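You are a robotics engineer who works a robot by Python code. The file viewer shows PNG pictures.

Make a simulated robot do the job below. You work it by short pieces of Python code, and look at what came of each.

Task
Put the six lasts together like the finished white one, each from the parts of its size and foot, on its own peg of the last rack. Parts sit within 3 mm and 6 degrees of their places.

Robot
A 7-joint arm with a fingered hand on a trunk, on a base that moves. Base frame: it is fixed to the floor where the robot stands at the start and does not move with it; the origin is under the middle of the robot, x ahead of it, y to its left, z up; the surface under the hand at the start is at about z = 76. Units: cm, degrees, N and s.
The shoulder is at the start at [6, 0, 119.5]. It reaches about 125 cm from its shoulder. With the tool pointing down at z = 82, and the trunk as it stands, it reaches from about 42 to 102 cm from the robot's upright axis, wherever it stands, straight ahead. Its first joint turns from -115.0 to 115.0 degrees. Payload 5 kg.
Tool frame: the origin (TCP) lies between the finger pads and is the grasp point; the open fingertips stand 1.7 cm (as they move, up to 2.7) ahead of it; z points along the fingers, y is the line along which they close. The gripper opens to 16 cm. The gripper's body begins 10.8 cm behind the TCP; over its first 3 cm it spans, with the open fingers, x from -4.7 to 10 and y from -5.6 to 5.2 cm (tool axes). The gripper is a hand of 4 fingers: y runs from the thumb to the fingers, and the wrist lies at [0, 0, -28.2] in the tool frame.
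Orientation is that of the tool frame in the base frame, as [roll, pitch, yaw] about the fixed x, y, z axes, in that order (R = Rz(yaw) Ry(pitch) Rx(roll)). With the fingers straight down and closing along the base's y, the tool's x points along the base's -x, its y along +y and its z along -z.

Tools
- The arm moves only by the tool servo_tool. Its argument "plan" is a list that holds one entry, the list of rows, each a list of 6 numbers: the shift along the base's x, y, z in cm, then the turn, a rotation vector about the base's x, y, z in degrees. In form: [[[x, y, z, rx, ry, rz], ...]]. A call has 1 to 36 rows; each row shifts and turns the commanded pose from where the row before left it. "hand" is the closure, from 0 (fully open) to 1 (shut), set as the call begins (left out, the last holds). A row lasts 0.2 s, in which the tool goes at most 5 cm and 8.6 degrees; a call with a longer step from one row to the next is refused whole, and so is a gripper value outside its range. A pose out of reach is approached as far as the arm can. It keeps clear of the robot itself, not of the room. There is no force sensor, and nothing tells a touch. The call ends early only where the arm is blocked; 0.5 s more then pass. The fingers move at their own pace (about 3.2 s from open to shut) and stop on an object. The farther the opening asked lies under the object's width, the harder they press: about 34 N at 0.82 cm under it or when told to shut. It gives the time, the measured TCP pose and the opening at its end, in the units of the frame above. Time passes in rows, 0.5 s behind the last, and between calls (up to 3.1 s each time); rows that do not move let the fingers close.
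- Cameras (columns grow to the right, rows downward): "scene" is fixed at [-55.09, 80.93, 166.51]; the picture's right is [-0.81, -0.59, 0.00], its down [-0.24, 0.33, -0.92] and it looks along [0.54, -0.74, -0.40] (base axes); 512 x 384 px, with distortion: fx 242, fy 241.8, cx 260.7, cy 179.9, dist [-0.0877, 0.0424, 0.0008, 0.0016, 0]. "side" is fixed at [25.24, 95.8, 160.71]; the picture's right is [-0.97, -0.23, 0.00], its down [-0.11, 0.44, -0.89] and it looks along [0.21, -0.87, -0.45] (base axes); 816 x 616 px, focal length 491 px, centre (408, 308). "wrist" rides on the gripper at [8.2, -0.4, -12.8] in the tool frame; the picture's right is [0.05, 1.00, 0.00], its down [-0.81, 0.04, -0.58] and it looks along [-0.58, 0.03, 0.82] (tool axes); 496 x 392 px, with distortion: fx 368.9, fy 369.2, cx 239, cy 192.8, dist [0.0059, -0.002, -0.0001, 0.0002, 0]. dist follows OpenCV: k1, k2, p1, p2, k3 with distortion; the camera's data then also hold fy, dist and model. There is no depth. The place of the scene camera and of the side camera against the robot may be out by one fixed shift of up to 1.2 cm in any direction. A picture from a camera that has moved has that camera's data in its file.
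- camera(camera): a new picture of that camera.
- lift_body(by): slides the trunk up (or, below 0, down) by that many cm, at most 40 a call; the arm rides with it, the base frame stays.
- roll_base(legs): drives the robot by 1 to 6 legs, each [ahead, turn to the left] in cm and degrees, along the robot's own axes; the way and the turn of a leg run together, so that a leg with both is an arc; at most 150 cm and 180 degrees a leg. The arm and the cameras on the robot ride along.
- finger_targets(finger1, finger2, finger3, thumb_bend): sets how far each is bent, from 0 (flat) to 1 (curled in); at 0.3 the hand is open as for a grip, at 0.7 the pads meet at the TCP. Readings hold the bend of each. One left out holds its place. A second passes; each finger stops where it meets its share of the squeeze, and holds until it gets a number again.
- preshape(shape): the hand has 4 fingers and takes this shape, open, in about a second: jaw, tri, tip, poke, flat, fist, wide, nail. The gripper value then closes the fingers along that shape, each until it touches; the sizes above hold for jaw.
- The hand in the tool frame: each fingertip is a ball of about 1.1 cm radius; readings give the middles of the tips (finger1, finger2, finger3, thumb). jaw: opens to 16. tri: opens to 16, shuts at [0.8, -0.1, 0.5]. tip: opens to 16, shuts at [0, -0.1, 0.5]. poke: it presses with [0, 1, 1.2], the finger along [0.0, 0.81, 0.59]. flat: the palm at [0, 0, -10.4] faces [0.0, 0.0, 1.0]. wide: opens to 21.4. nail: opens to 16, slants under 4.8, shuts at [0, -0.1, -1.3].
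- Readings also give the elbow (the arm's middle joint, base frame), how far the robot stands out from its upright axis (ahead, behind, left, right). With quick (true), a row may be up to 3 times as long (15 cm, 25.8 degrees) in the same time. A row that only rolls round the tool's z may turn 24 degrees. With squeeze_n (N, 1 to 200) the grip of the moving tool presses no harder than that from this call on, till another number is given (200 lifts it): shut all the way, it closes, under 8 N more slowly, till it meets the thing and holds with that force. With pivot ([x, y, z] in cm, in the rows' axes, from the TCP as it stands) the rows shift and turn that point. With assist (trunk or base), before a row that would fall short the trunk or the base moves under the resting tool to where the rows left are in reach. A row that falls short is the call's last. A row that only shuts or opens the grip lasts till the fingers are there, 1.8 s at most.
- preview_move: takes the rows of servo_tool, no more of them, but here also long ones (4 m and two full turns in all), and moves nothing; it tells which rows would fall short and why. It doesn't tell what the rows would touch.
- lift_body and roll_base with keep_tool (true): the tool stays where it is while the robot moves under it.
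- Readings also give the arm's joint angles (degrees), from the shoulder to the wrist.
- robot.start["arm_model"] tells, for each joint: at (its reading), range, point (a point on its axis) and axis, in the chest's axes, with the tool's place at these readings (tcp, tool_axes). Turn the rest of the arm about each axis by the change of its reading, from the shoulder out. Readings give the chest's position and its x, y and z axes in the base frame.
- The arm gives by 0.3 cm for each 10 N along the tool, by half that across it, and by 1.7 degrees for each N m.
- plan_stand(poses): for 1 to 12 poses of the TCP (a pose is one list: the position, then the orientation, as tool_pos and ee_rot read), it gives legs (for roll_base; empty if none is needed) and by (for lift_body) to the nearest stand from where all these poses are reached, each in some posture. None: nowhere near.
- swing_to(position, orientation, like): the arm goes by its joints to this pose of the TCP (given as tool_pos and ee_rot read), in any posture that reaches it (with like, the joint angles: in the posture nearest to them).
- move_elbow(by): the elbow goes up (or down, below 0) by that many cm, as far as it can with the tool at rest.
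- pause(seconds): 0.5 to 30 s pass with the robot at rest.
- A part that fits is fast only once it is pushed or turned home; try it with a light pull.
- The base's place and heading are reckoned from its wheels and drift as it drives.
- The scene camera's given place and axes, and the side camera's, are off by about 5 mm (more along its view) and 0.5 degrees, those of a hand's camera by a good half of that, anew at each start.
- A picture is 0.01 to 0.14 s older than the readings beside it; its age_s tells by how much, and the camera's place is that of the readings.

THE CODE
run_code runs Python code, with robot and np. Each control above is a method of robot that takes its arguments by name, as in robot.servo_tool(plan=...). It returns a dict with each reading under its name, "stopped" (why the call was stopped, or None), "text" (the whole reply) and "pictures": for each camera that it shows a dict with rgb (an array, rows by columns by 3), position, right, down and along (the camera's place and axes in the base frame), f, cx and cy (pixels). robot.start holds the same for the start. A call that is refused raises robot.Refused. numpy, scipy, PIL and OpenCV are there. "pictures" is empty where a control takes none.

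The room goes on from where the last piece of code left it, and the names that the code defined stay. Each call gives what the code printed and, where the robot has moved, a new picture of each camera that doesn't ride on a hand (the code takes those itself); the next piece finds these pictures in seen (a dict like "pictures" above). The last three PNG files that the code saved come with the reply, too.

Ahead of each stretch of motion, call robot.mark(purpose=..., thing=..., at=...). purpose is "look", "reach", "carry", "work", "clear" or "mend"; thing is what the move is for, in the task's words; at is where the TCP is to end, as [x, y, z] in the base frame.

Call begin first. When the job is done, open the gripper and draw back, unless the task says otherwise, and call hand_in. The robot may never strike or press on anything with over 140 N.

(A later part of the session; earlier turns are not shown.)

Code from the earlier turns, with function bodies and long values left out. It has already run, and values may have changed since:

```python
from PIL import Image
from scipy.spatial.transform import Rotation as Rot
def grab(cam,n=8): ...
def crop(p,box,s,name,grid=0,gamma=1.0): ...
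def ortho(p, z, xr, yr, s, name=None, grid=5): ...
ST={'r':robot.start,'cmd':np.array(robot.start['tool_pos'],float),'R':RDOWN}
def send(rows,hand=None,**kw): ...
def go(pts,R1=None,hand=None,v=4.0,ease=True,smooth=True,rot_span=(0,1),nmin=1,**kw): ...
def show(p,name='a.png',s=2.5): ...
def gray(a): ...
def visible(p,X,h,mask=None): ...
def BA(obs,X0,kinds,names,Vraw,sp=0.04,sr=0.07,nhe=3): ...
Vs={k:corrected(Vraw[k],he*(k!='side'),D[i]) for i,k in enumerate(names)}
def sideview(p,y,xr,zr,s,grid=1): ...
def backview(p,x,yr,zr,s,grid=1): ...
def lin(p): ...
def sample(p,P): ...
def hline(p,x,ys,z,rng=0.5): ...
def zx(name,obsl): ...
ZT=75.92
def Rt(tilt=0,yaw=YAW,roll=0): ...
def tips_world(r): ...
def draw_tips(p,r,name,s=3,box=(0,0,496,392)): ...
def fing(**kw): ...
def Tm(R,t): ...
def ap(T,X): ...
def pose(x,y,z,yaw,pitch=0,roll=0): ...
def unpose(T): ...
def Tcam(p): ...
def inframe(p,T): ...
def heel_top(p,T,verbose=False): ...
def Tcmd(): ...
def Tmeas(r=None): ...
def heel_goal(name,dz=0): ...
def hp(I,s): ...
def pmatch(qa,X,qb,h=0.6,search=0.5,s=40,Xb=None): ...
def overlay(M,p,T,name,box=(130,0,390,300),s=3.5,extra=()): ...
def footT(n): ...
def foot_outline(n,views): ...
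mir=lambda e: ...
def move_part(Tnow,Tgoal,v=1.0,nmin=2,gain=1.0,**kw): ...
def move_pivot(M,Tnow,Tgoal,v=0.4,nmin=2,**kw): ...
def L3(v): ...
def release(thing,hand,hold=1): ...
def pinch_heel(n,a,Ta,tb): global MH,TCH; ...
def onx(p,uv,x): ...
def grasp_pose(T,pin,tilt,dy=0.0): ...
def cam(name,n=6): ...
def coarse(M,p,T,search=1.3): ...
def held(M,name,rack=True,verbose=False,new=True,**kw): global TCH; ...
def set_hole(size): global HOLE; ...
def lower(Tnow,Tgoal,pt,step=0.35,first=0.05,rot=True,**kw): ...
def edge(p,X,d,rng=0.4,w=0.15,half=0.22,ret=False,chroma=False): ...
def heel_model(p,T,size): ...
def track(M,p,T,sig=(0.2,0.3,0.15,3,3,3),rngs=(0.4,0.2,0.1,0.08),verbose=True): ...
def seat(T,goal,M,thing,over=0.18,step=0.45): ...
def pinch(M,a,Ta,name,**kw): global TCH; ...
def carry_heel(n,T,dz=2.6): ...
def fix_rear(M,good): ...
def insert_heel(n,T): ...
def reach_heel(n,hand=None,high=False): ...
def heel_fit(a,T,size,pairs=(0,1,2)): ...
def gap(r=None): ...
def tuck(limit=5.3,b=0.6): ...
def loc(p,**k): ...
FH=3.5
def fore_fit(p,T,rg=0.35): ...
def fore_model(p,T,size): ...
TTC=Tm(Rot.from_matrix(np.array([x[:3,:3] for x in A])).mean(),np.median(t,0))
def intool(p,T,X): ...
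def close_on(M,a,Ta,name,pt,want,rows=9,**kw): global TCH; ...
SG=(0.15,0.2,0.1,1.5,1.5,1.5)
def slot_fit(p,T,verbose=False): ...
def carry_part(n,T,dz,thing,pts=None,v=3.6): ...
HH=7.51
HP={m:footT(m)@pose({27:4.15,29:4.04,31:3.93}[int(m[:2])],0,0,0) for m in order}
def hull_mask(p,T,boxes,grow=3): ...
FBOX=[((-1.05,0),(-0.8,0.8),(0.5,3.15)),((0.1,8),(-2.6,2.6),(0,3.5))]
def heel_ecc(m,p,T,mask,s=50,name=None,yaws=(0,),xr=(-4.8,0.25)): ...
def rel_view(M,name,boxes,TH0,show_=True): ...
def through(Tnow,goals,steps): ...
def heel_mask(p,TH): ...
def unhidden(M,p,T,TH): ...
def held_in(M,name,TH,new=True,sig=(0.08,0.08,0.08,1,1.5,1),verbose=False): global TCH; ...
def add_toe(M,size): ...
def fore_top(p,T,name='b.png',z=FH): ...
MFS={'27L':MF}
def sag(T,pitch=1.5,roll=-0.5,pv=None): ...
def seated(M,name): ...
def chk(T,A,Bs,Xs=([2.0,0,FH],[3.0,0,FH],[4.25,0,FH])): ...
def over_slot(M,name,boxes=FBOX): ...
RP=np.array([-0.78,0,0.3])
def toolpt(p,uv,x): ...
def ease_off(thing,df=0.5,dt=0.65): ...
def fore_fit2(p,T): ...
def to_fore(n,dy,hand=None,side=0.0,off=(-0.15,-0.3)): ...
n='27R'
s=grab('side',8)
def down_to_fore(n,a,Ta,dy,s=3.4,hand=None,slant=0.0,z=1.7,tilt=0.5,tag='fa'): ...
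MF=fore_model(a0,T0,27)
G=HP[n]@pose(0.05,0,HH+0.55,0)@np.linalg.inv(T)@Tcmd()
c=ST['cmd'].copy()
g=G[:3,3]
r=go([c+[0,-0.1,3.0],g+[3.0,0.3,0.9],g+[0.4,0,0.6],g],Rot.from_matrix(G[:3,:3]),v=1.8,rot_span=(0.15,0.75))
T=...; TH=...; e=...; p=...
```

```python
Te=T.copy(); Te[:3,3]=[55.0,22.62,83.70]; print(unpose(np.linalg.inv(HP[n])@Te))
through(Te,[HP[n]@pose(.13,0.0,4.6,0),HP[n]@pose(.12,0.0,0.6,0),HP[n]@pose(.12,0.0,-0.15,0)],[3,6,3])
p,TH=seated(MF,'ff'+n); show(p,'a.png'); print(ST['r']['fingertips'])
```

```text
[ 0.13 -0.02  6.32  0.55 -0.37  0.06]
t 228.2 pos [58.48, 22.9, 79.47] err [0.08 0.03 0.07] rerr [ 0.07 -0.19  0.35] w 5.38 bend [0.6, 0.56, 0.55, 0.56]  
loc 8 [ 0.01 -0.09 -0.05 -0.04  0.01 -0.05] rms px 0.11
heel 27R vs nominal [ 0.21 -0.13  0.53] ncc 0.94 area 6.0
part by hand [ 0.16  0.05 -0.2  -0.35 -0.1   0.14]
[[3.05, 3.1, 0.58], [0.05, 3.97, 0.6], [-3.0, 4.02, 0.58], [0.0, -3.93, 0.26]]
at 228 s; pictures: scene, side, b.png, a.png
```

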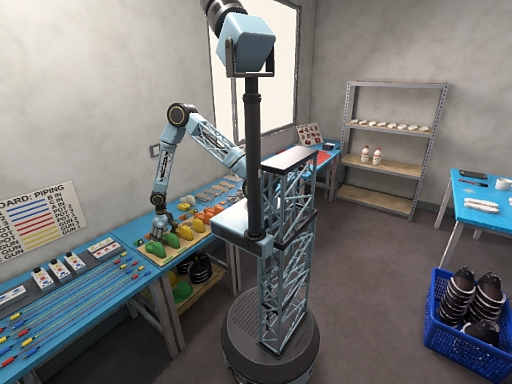

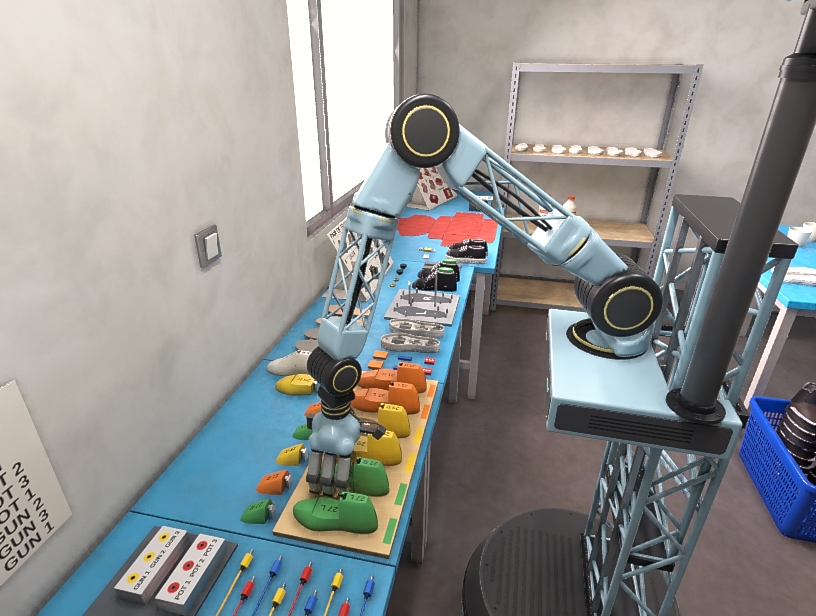

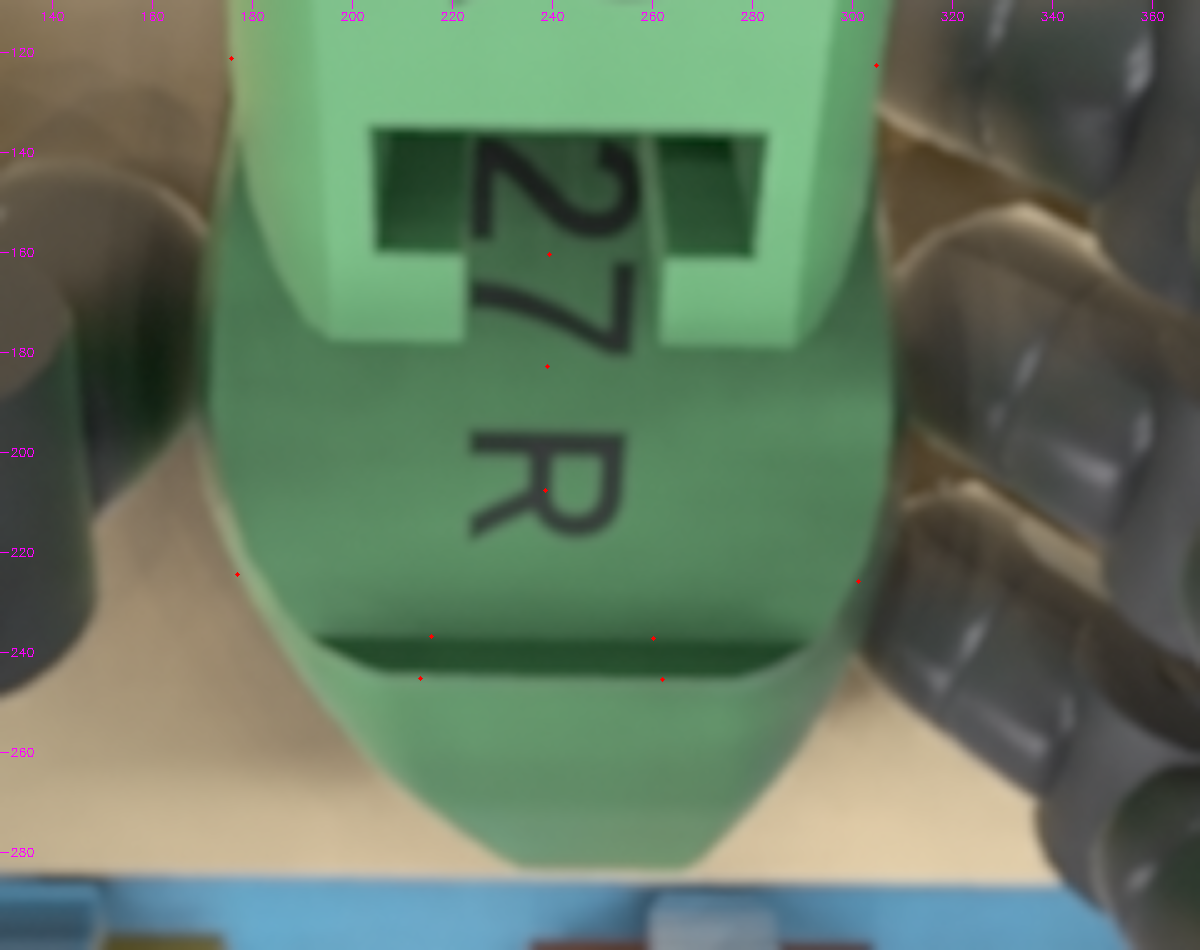

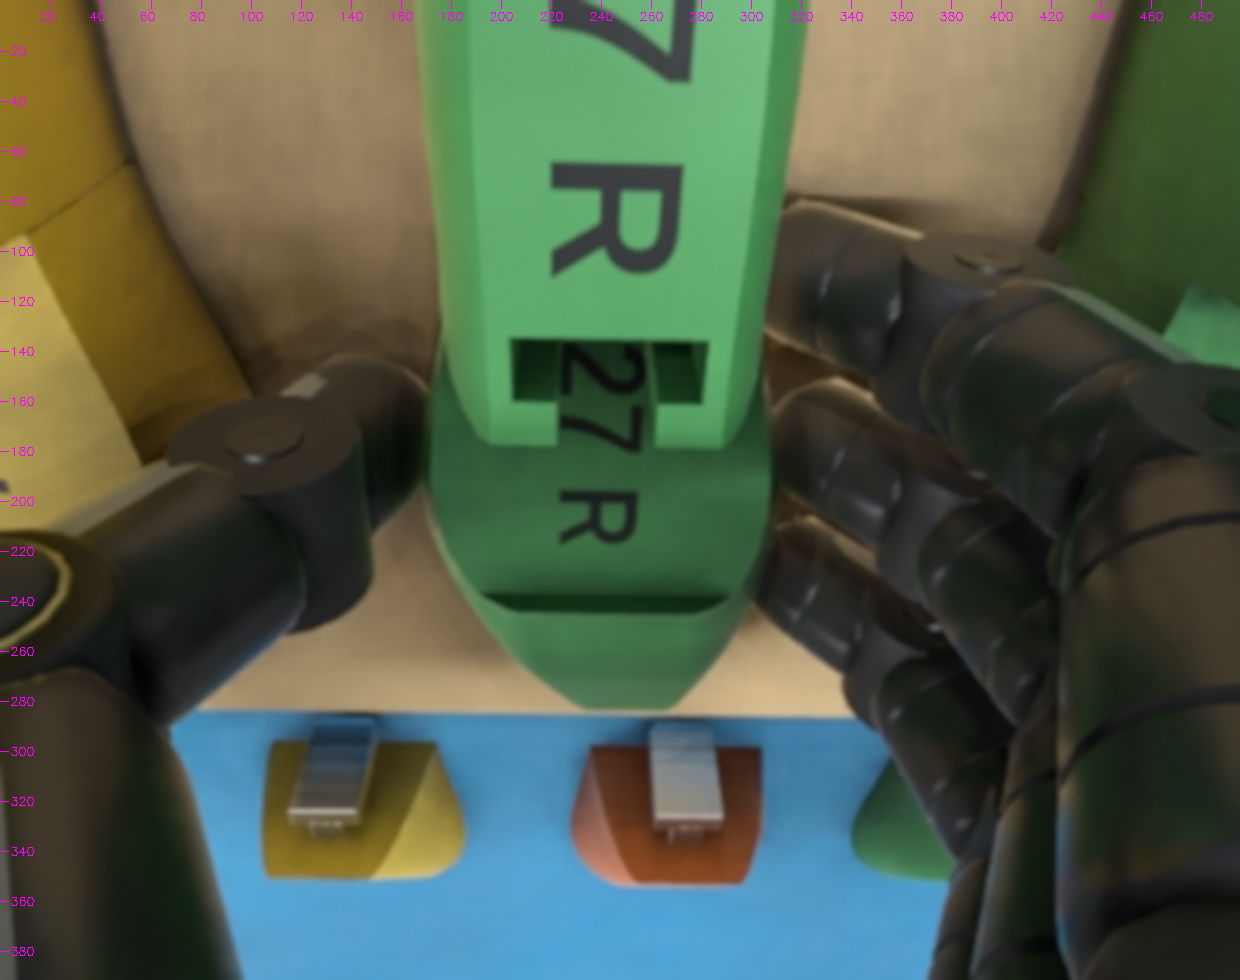

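```python
r=release('forepart 27 R',0.585); print(r['fingertips'])
p,TH=seated(MF,'relF'+n)
ims=[]
for k in ('p1','p2','fd31R' if 'fd31R' in Vs else 'fc31R','relF31R'):
    print(k,Vs[k]['position'])
    ims.append(np.hstack([ortho(Vs[k],z,(74,100),(-23,-3),18,None,grid=2) for z in (ZT+0.5,ZT+3.5,83.5)]))
Image.fromarray(np.vstack(ims[:2])).save('a.png'); Image.fromarray(np.vstack(ims[2:])).save('c.png')
```

```text
t 229.7 pos [58.57, 22.97, 79.25] err [ 0.17  0.1  -0.15] rerr [ 0.07 -0.19  0.35] w 6.96 bend [0.51, 0.53, 0.53, 0.53]  
[[2.96, 4.93, 0.57], [0.06, 4.5, 0.59], [-3.02, 4.41, 0.52], [0.04, -4.68, 0.32]]
loc 9 [-0.02 -0.02 -0.02 -0.01  0.09 -0.11] rms px 0.65
heel 27R vs nominal [ 0.11 -0.    0.21] ncc 0.94 area 5.9
part by hand [ 0.19  0.07 -0.18 -0.04 -0.04  0.19]
p1 [ 44.99  -9.56 111.74]
p2 [ 42.87   7.57 106.63]
fc31R [ 49.37 -16.13 100.17]
relF31R [ 49.18 -16.33  91.89]
at 230 s; pictures: scene, side, b.png, a.png, c.png
```

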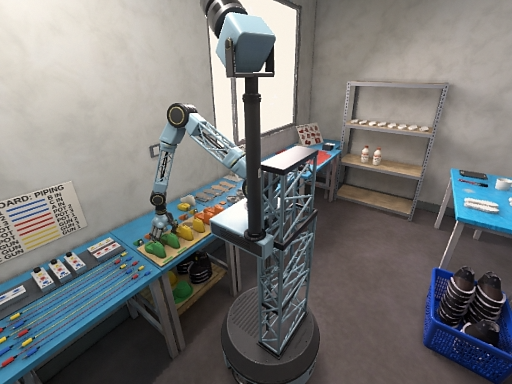

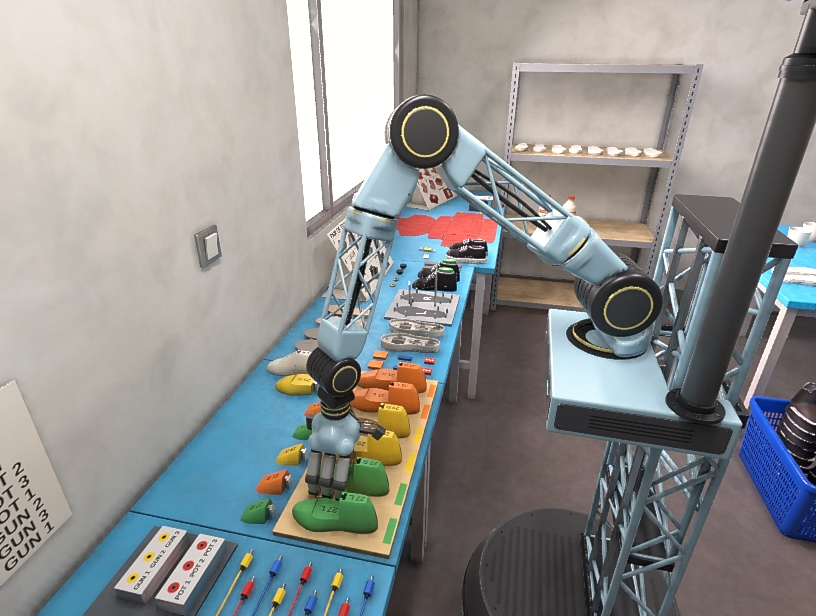

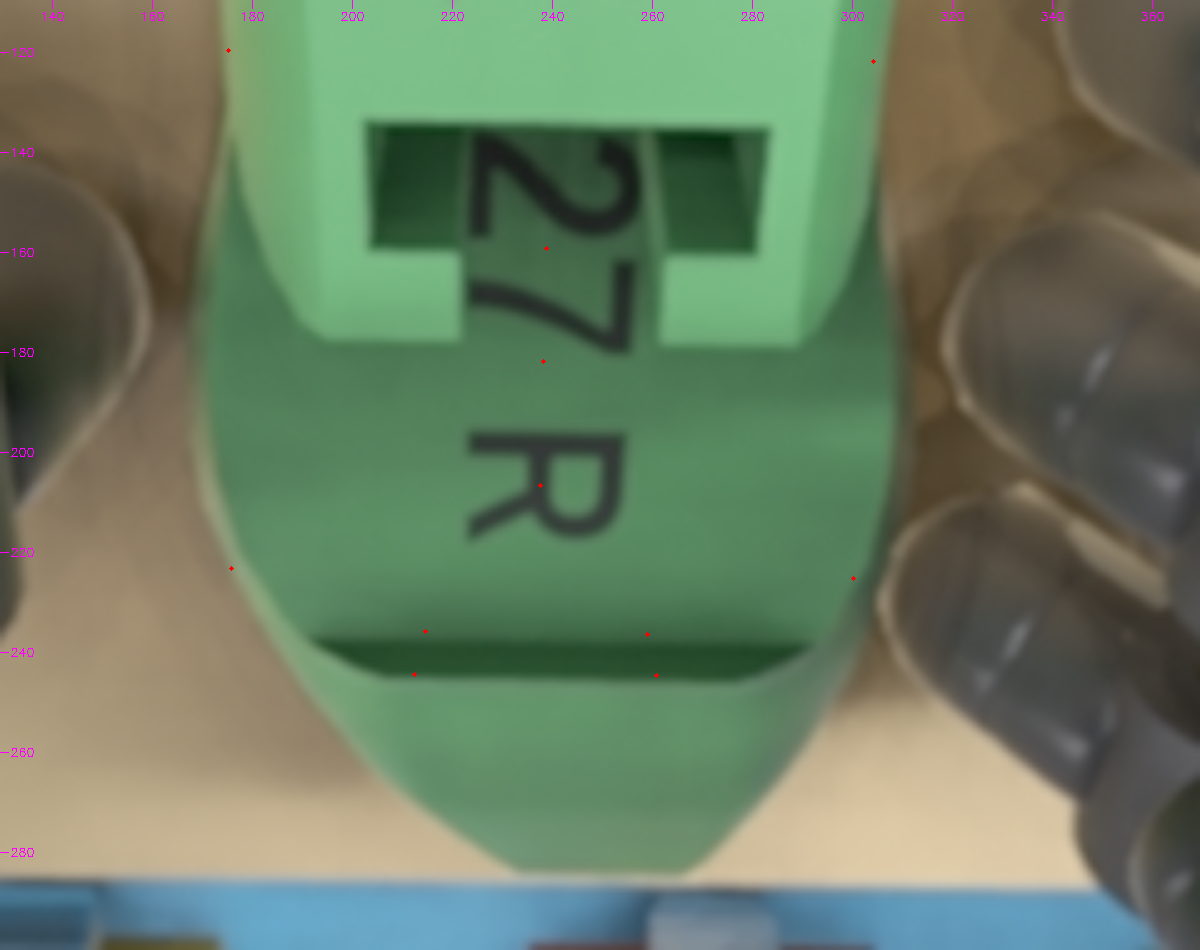

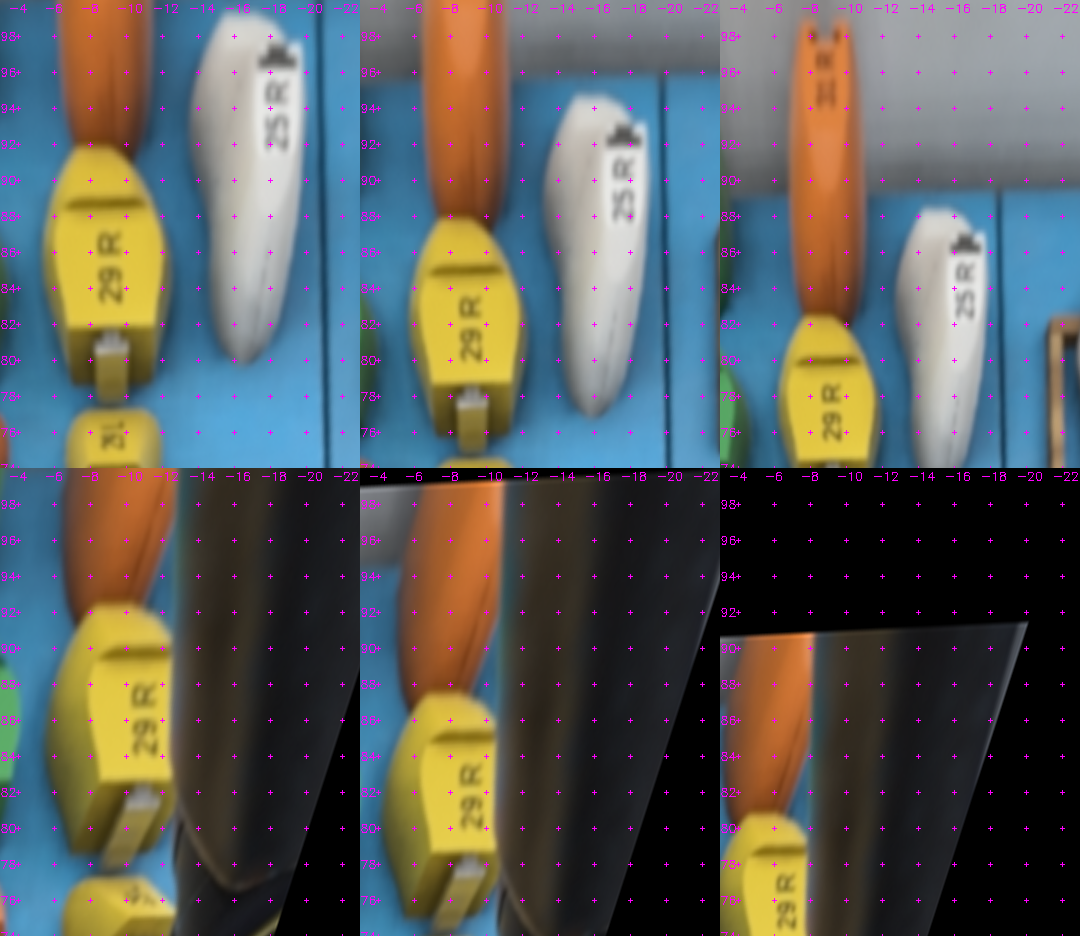

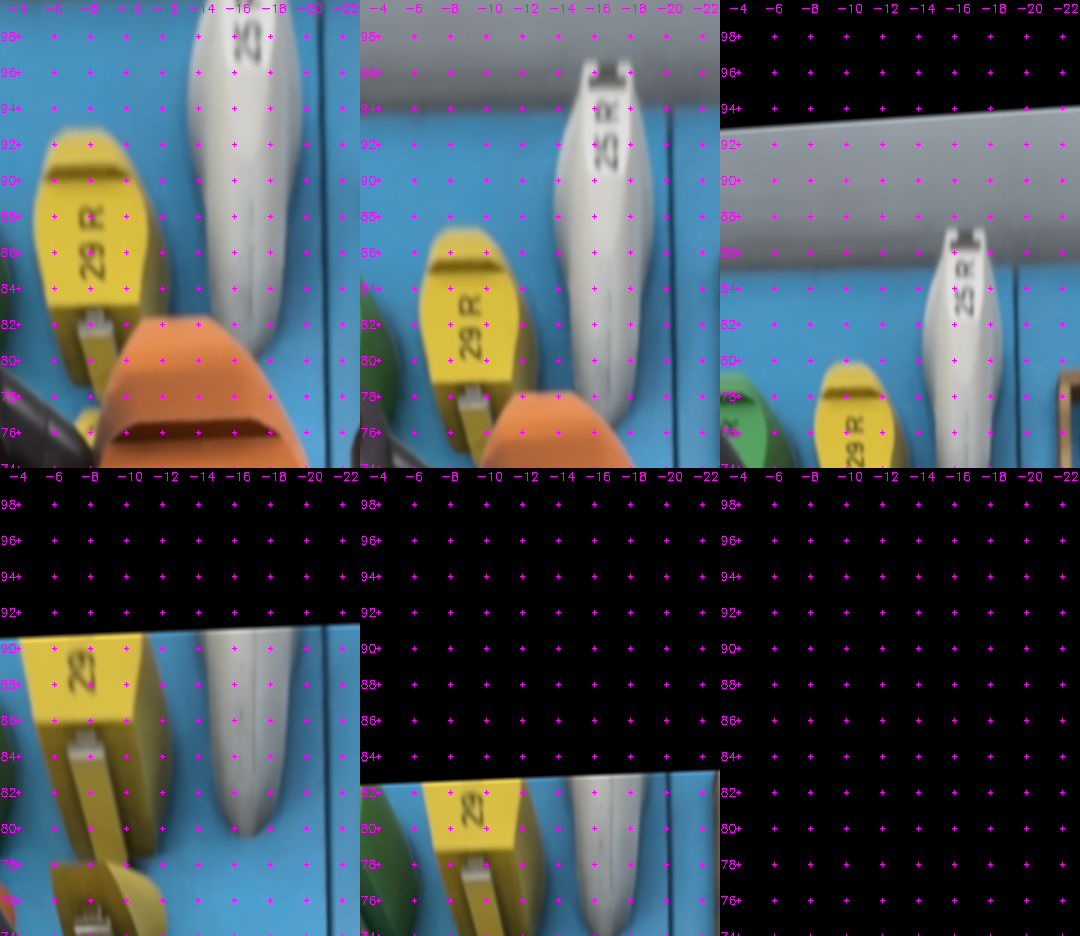

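```python
n='29R'
c=ST['cmd'].copy()
robot.mark(purpose='clear',thing='forepart 27 R',at=L3([62.0,21.5,86.0]))
go([c+[0.05,0,0.8],c+[0.3,0,4.6],[62.0,21.5,86.0]],v=2.5)
T0=pose(78.75,-9.3,ZT,1.3); g,R=grasp_pose(T0,np.array([3.35,0,1.85]),0.5,9.3-4.2); pre=g+[0,0,3.9]
robot.mark(purpose='reach',thing='forepart 29 R',at=L3(g))
r=go([pre+[-3.5,5,3.6],pre+[0,0.5,1.2],pre],R,hand=0.0,v=3.6,rot_span=(0.1,0.8)); print(r['fingertips'])
a=cam('pre'+n); Ta,w=fore_fit2(a,T0); print(unpose(Ta),w,intool(a,Ta,[3.35,0,1.85]))
ortho(inframe(a,Ta),FH,(-2,10),(-10,5),70,'c.png',grid=1); show(a,'a.png')
```

```text
t 231.6 pos [62.12, 21.61, 85.91] err [ 0.12  0.11 -0.09] rerr [ 0.17 -0.19  0.35] w 6.55 bend [0.54, 0.54, 0.54, 0.54]  
t 234.6 pos [82.23, -4.02, 82.07] err [ 0.25  0.11 -0.2 ] rerr [0.3  0.01 0.3 ] w 16.01 bend [0.3, 0.3, 0.3, 0.3]  
[[3.04, 9.07, 0.76], [0.02, 9.02, 0.61], [-3.09, 9.03, 0.69], [0.04, -9.32, 0.43]]
[78.68 -9.26 75.92  1.17  0.    0.  ] 1.6033904364882692 [ 0.29 -4.92  4.28]
at 235 s; pictures: scene, side, c.png, a.png
```

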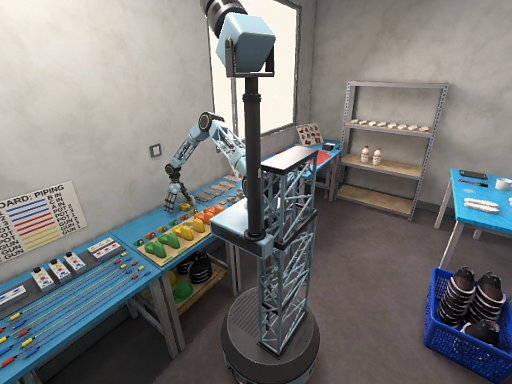

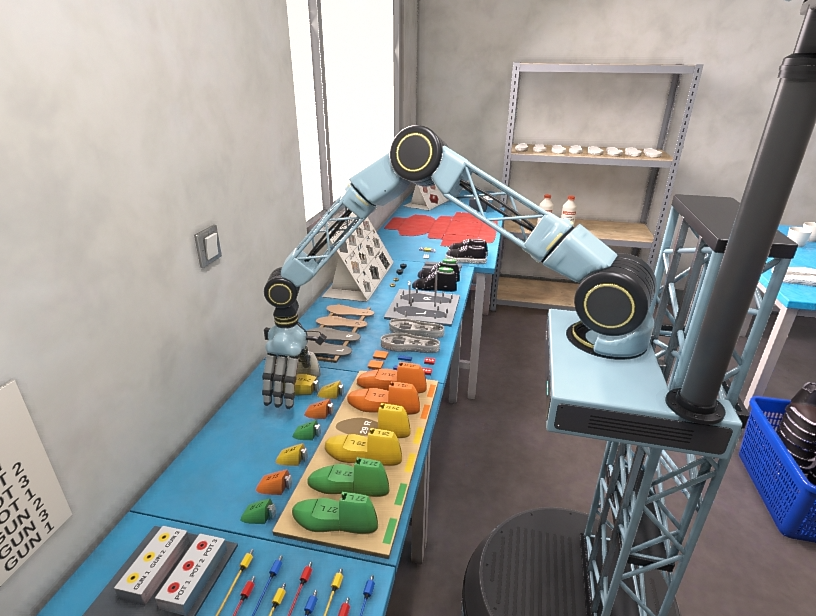

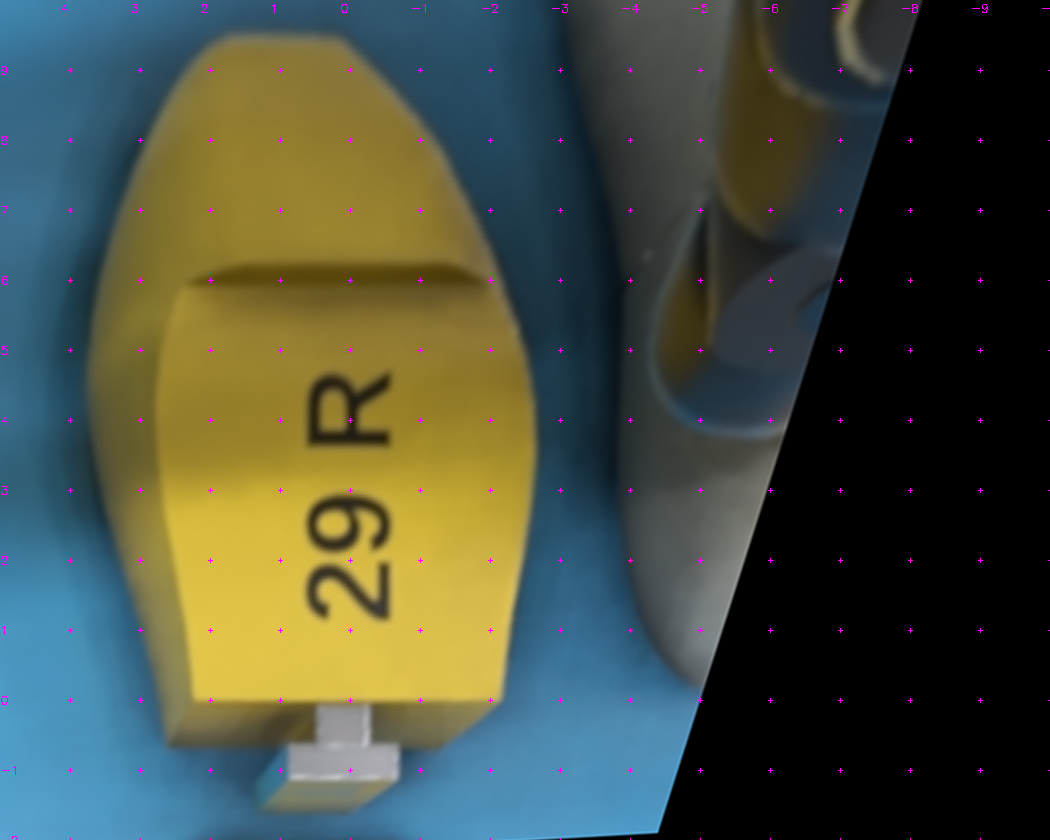

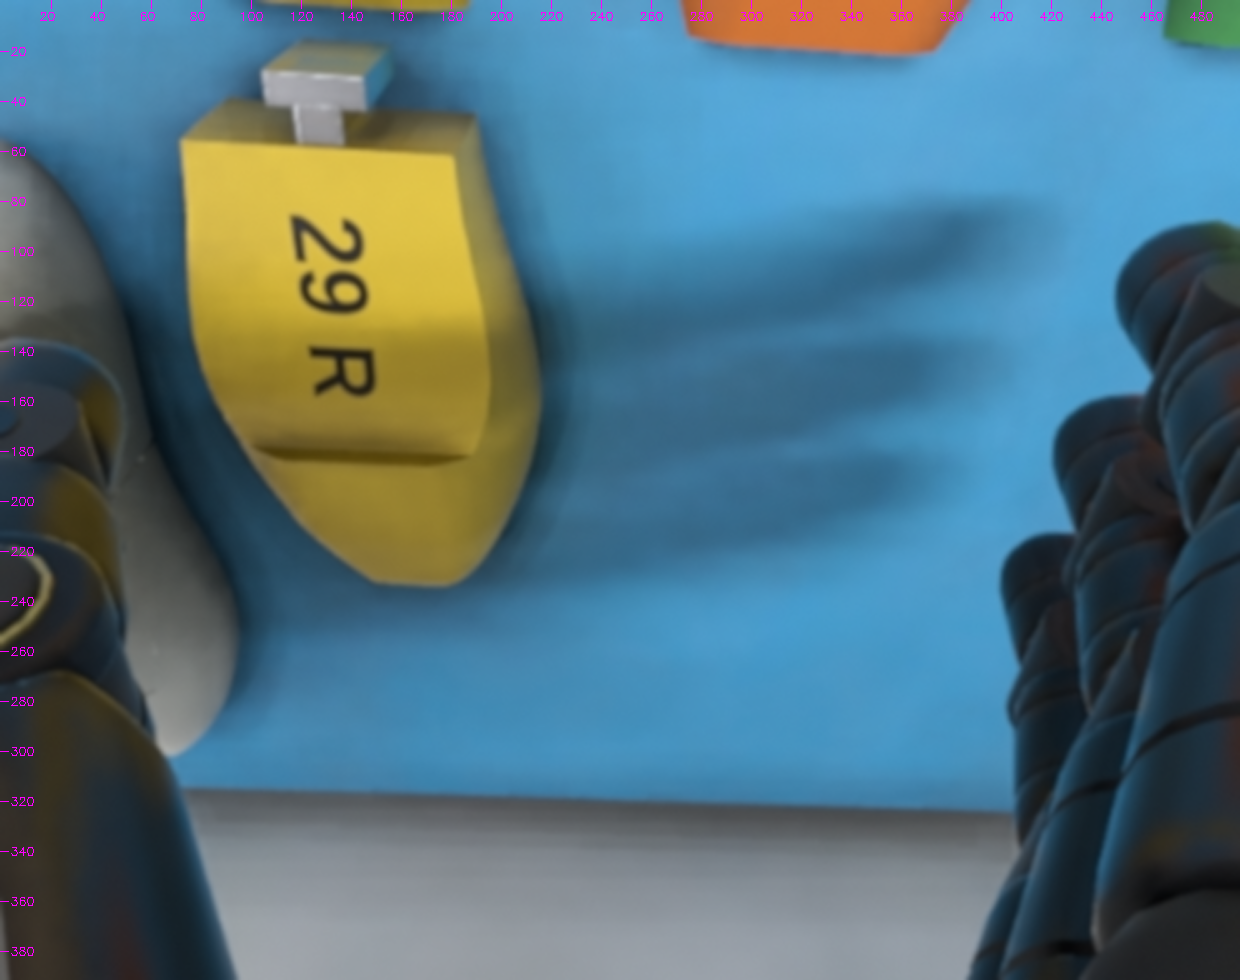

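```python
Tt=Tcam(a)@np.linalg.inv(TTC)
g,R=grasp_pose(Ta,np.array([3.4,0,1.9]),0.5,9.32-4.2); d=g-Tt[:3,3]; d[2]=g[2]-ST['cmd'][2]+0.1
d[:2]+=0.4*(np.array(ST['r']['tool_pos'])-ST['cmd']-[0.13,0.03,0])[:2]; print(d)
rv=(R*ST['R'].inv()).as_rotvec(degrees=True); h=d[2]+0.3
robot.mark(purpose='reach',thing='forepart 29 R',at=L3(g+[0,1.6,0]))
r=send([[d[0],d[1],-0.3,*rv]]+[[0,y,h*f,0,0,0] for f,y in ((0.2,0),(0.28,0),(0.24,0.05),(0.16,0.25),(0.08,0.45),(0.04,0.5),(0,0.35))])
a=cam('sw'+n); show(a,'a.png')
Tb,w=fore_fit2(a,Ta@pose(0,1.9,0,-4)); print(unpose(Tb),w,intool(a,Tb,[3.4,0,1.9]))
ortho(inframe(a,Tb),FH,(-2,10),(-10,5),70,'c.png',grid=1);
```

```text
[-0.14  0.25 -3.75]
t 236.6 pos [82.11, -2.3, 78.44] err [ 0.27 -0.03 -0.08] rerr [0.2  0.   0.43] w 16.02 bend [0.3, 0.3, 0.3, 0.3]  
[78.98 -7.32 75.92 -1.52  0.    0.  ] 1.5816645288815152 [ 0.01 -4.99  0.46]
at 237 s; pictures: scene, side, a.png, c.png
```

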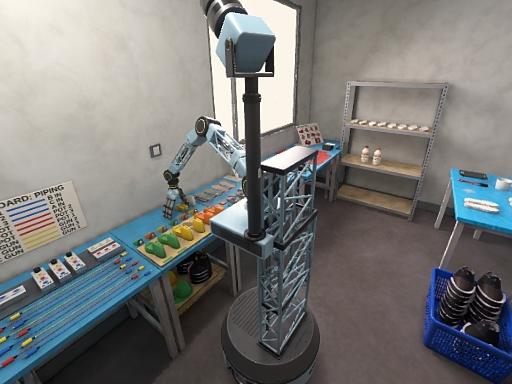

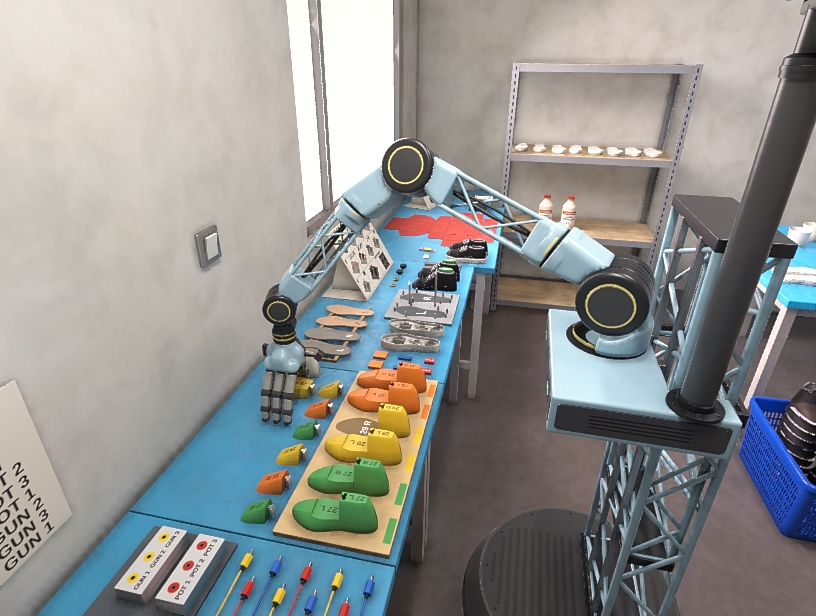

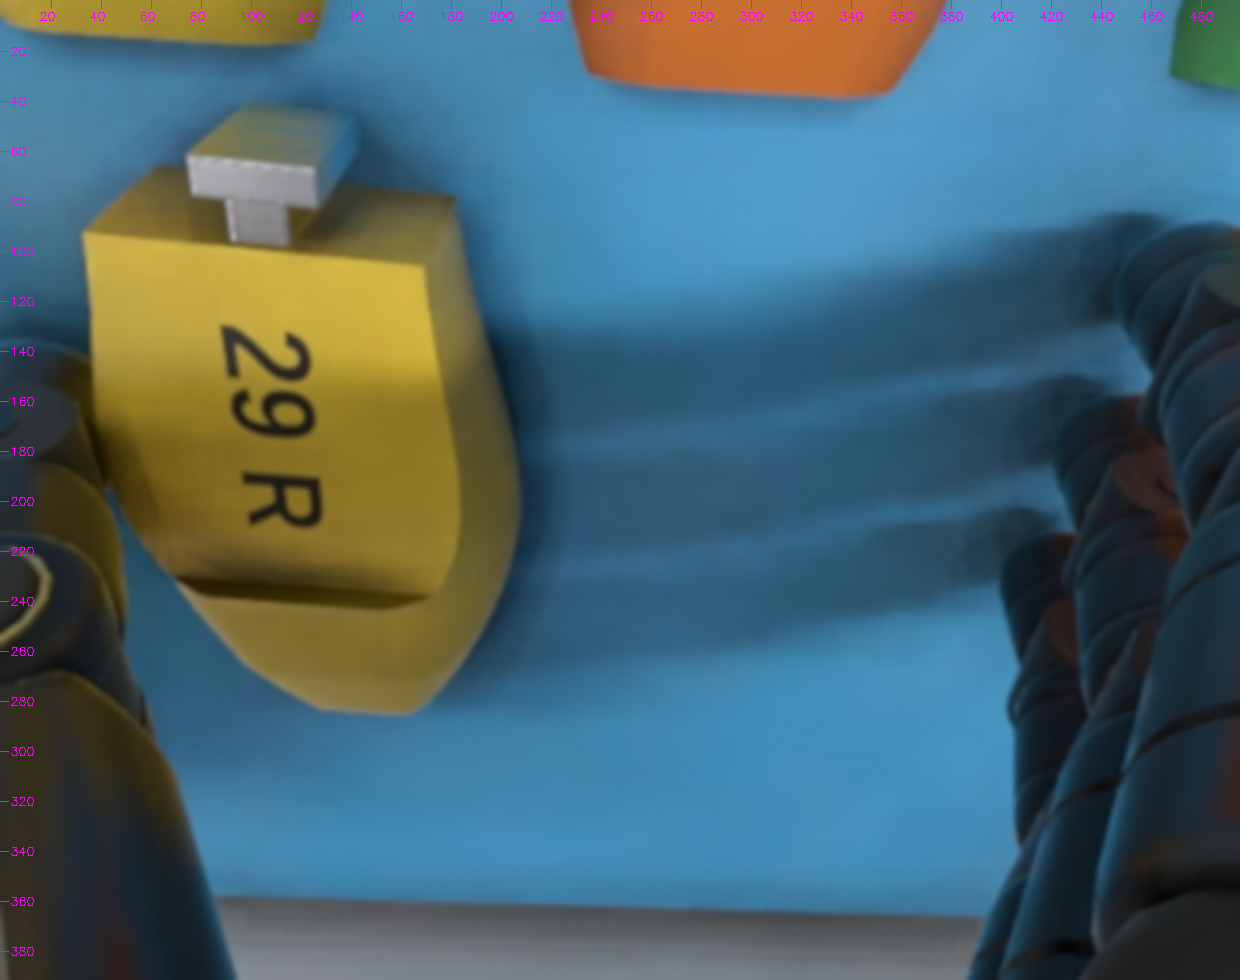

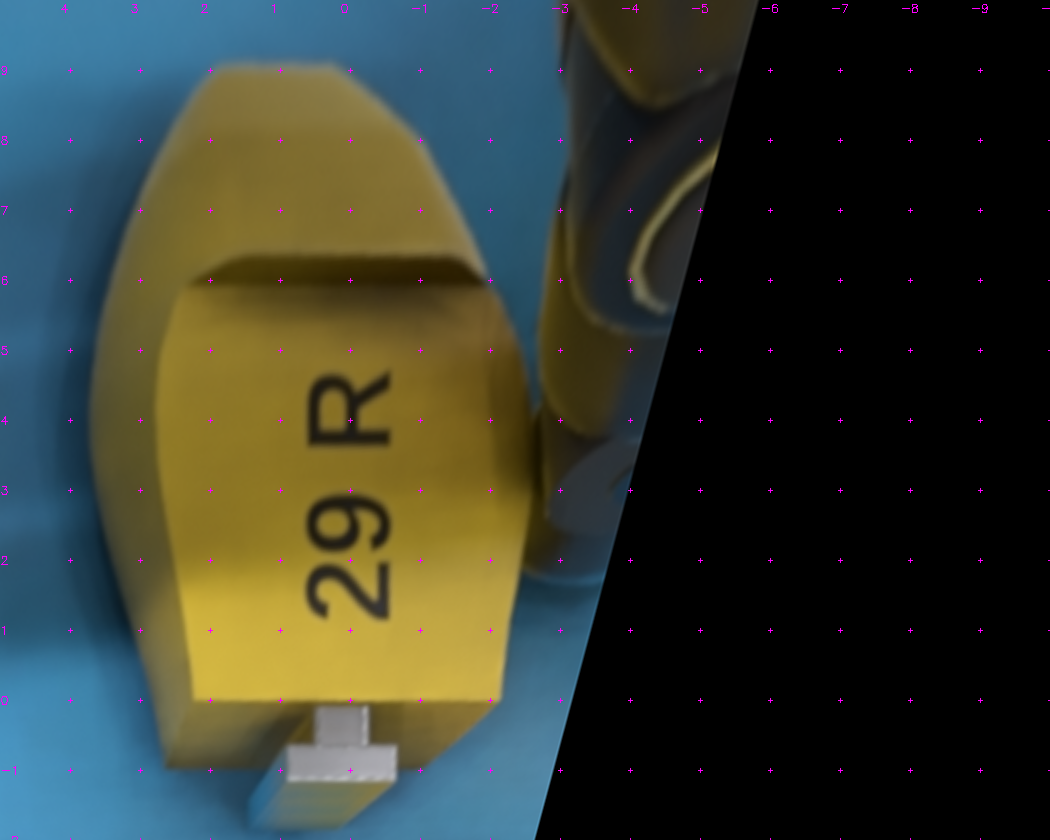

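```python
Tt=Tcam(a)@np.linalg.inv(TTC)
g,R=grasp_pose(Tb,np.array([3.52,0,1.9]),0.5,0.3); d=g-Tt[:3,3]; d[2]=0; print(d)
rv=(R*ST['R'].inv()).as_rotvec(degrees=True)
robot.mark(purpose='reach',thing='forepart 29 R',at=L3(g))
w_=np.r_[0.8,np.ones(8),0.9,0.4]; w_/=w_.sum()
r=send([np.r_[d,rv]*k for k in w_],hand=0.6); print(r['fingertips'])
a=cam('fa'+n); Ta,w=fore_fit2(a,Tb@pose(0,0.3,0,0)); print(unpose(Ta),w,intool(a,Ta,[3.5,0,1.9]))
MF=fore_model(a,Ta,29); add_toe(MF,29); MFS[n]=MF
overlay(MF,a,Ta,'a.png',box=(0,0,496,392),s=2.5);
```

```text
[ 0.25 -4.69  0.  ]
t 239.2 pos [82.2, -6.97, 78.5] err [ 0.11 -0.01 -0.02] rerr [ 0.3  -0.01 -0.08] w 6.9 bend [0.57, 0.57, 0.57, 0.49]  
[[3.01, 3.74, 0.53], [-0.05, 3.72, 0.58], [-2.93, 3.68, 0.62], [-0.03, -5.38, 0.43]]
[78.73 -7.51 75.92 -4.22  0.    0.  ] 1.5939343700157038 [-0.04 -0.82  0.5 ]
at 239 s; pictures: scene, side, a.png
```

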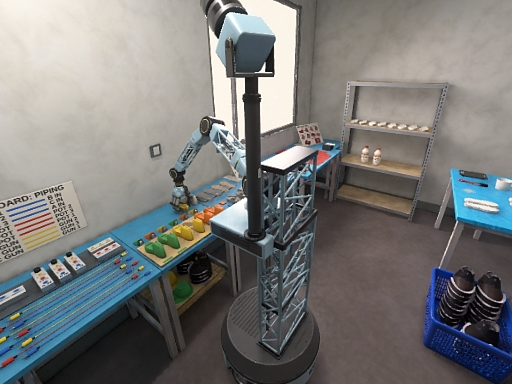

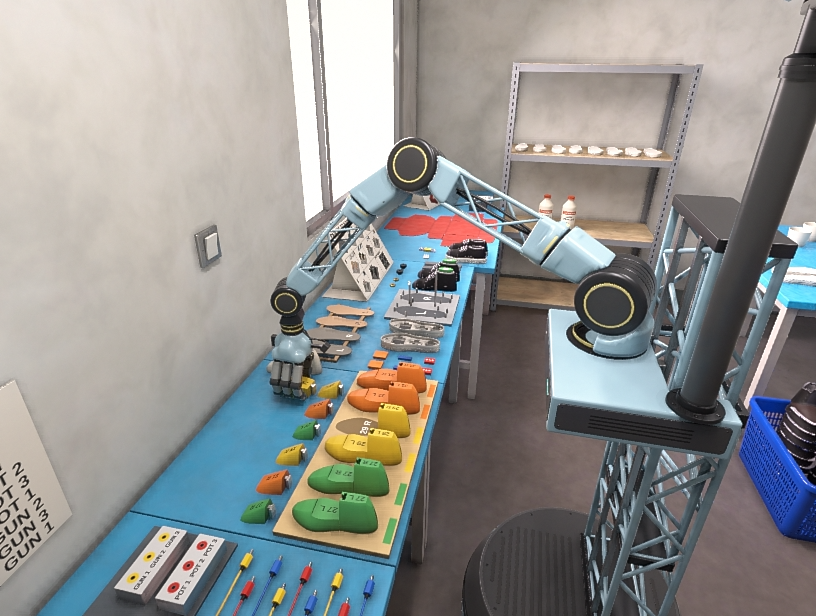

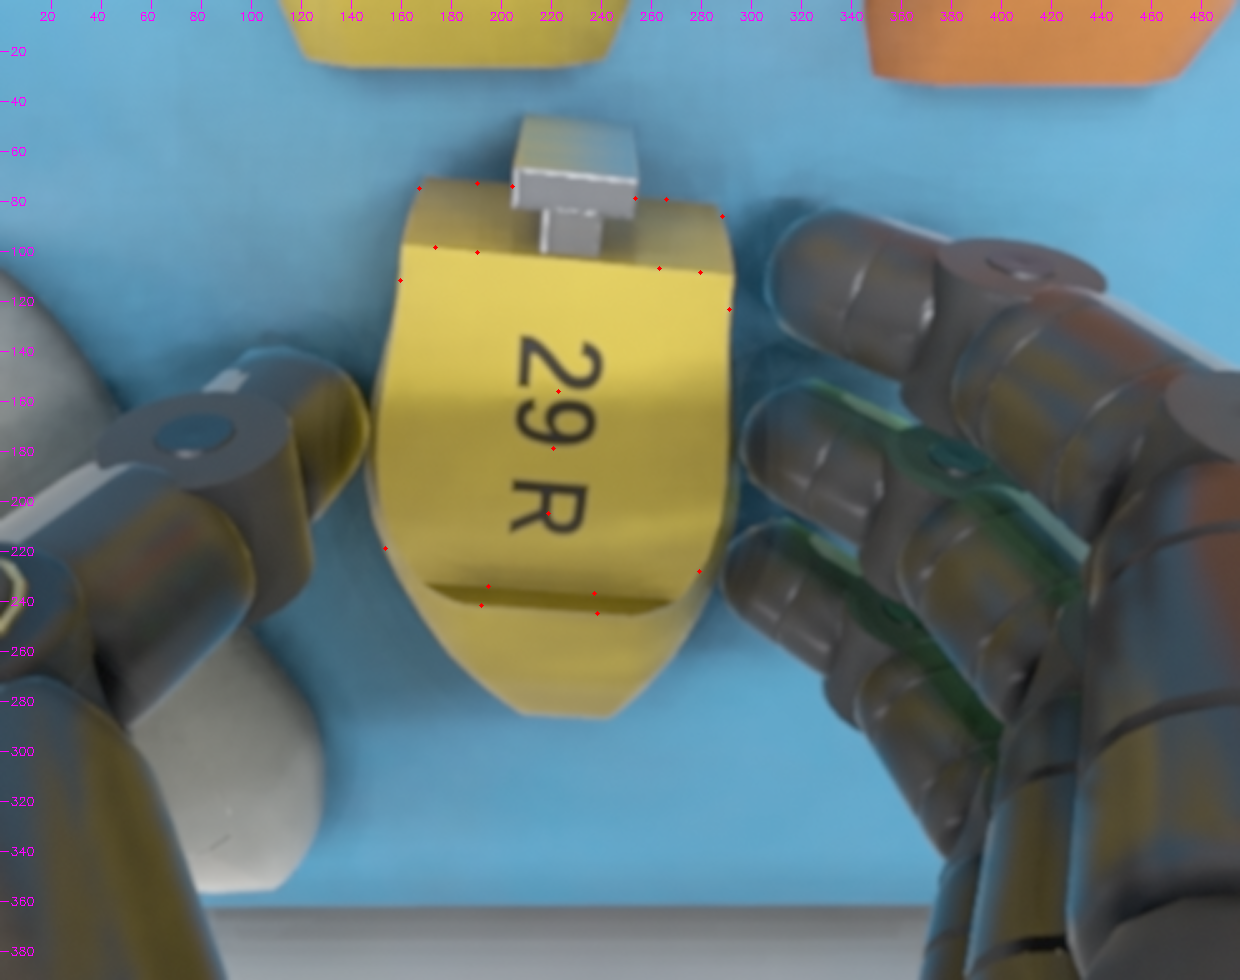

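```python
A=ortho(Vs['pre29R'],ZT+0.6,(78,98),(-19,-9),36,None,grid=1); B=ortho(a,ZT+0.6,(78,98),(-19,-9),36,None,grid=1); C=ortho(Vs['p1'],ZT+0.6,(78,98),(-19,-9),36,None,grid=1)
Image.fromarray(np.hstack([A,B,C])).save('c.png')
FP=np.array([3.5,0,1.9]); MF['pivot']=FP.copy()
pt=intool(a,Ta,[0,0,2.0]); print(pt)
p,T=close_on(MF,a,Ta,'fb'+n,[0,0,2.0],[pt[0],pt[1],0]); print(MF['fit'],intool(p,T,FP))
overlay(MF,p,T,'a.png');
```

```text
[ 3.45 -0.66  0.37]
centre [0. 0. 0.]
t 241.7 pos [82.21, -6.96, 78.5] err [ 0.12  0.   -0.02] rerr [ 0.4  -0.01  0.12] w 5.47 bend [0.63, 0.6, 0.59, 0.52]  
[[3.01, 2.53, 0.71], [0.03, 3.09, 0.57], [-3.0, 3.19, 0.55], [0.0, -4.71, 0.41]]
part [78.77 -7.62 75.95 -3.06  0.03 -0.42] in-hand change [ 0.05 -0.04  0.02] [ 1.14  0.09 -0.51]
(3, 0.1686562092055221) [-0.08 -0.86  0.48]
at 242 s; pictures: scene, side, c.png, a.png
```

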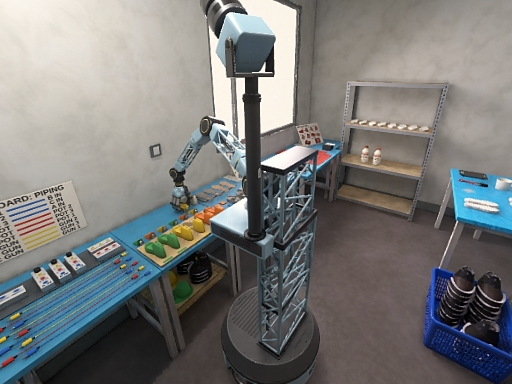

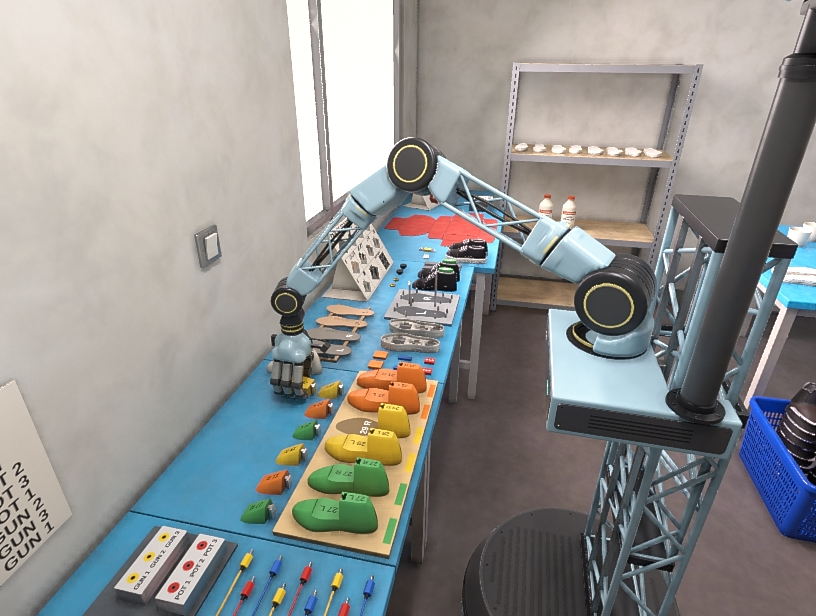

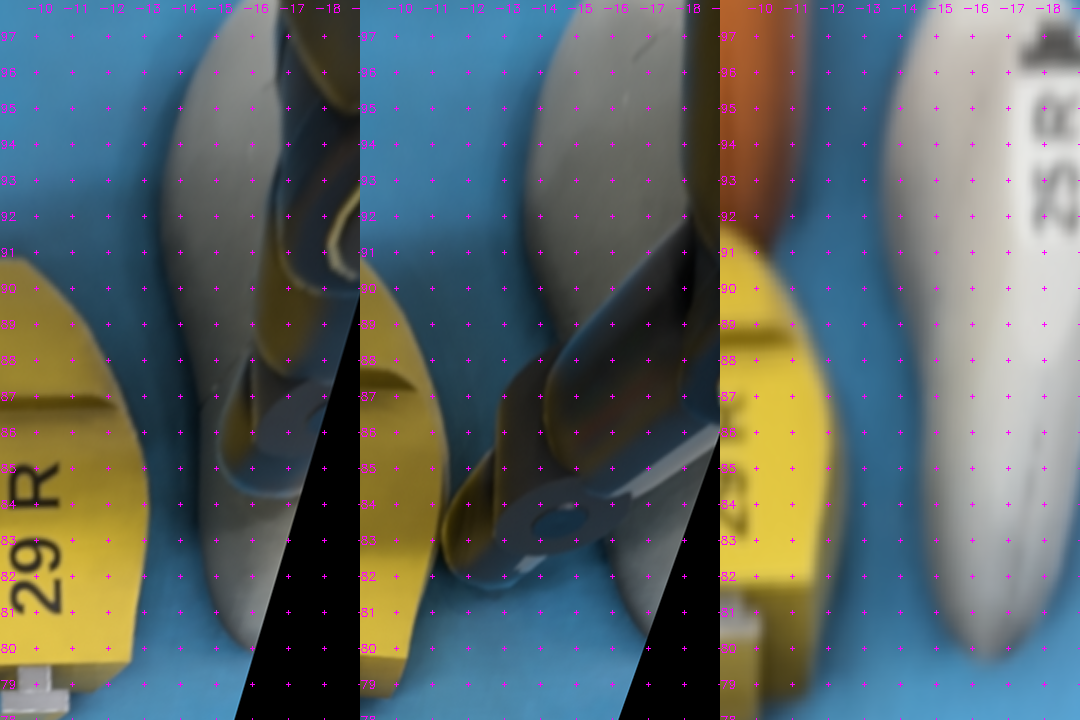

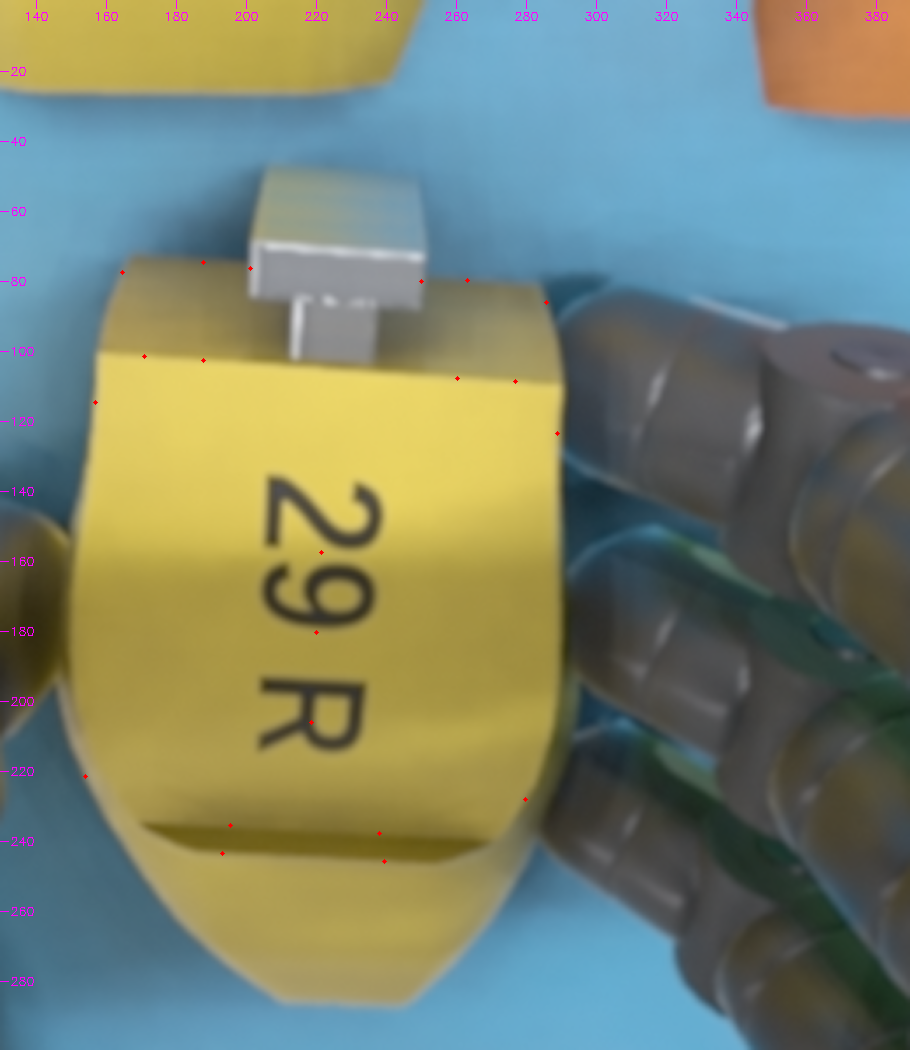

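```python
B2=ortho(p,ZT+0.6,(78,98),(-19,-9),36,None,grid=1)
Image.fromarray(np.hstack([A,B,B2])).save('c.png')
s2=grab('side',8); Image.fromarray(np.hstack([crop(s,(250,320,340,400),6,'b.png'),crop(s2,(250,320,340,400),6,'b.png')])).save('b.png'); show(p,'a.png')
```

```text
at 242 s; pictures: c.png, b.png, a.png
```

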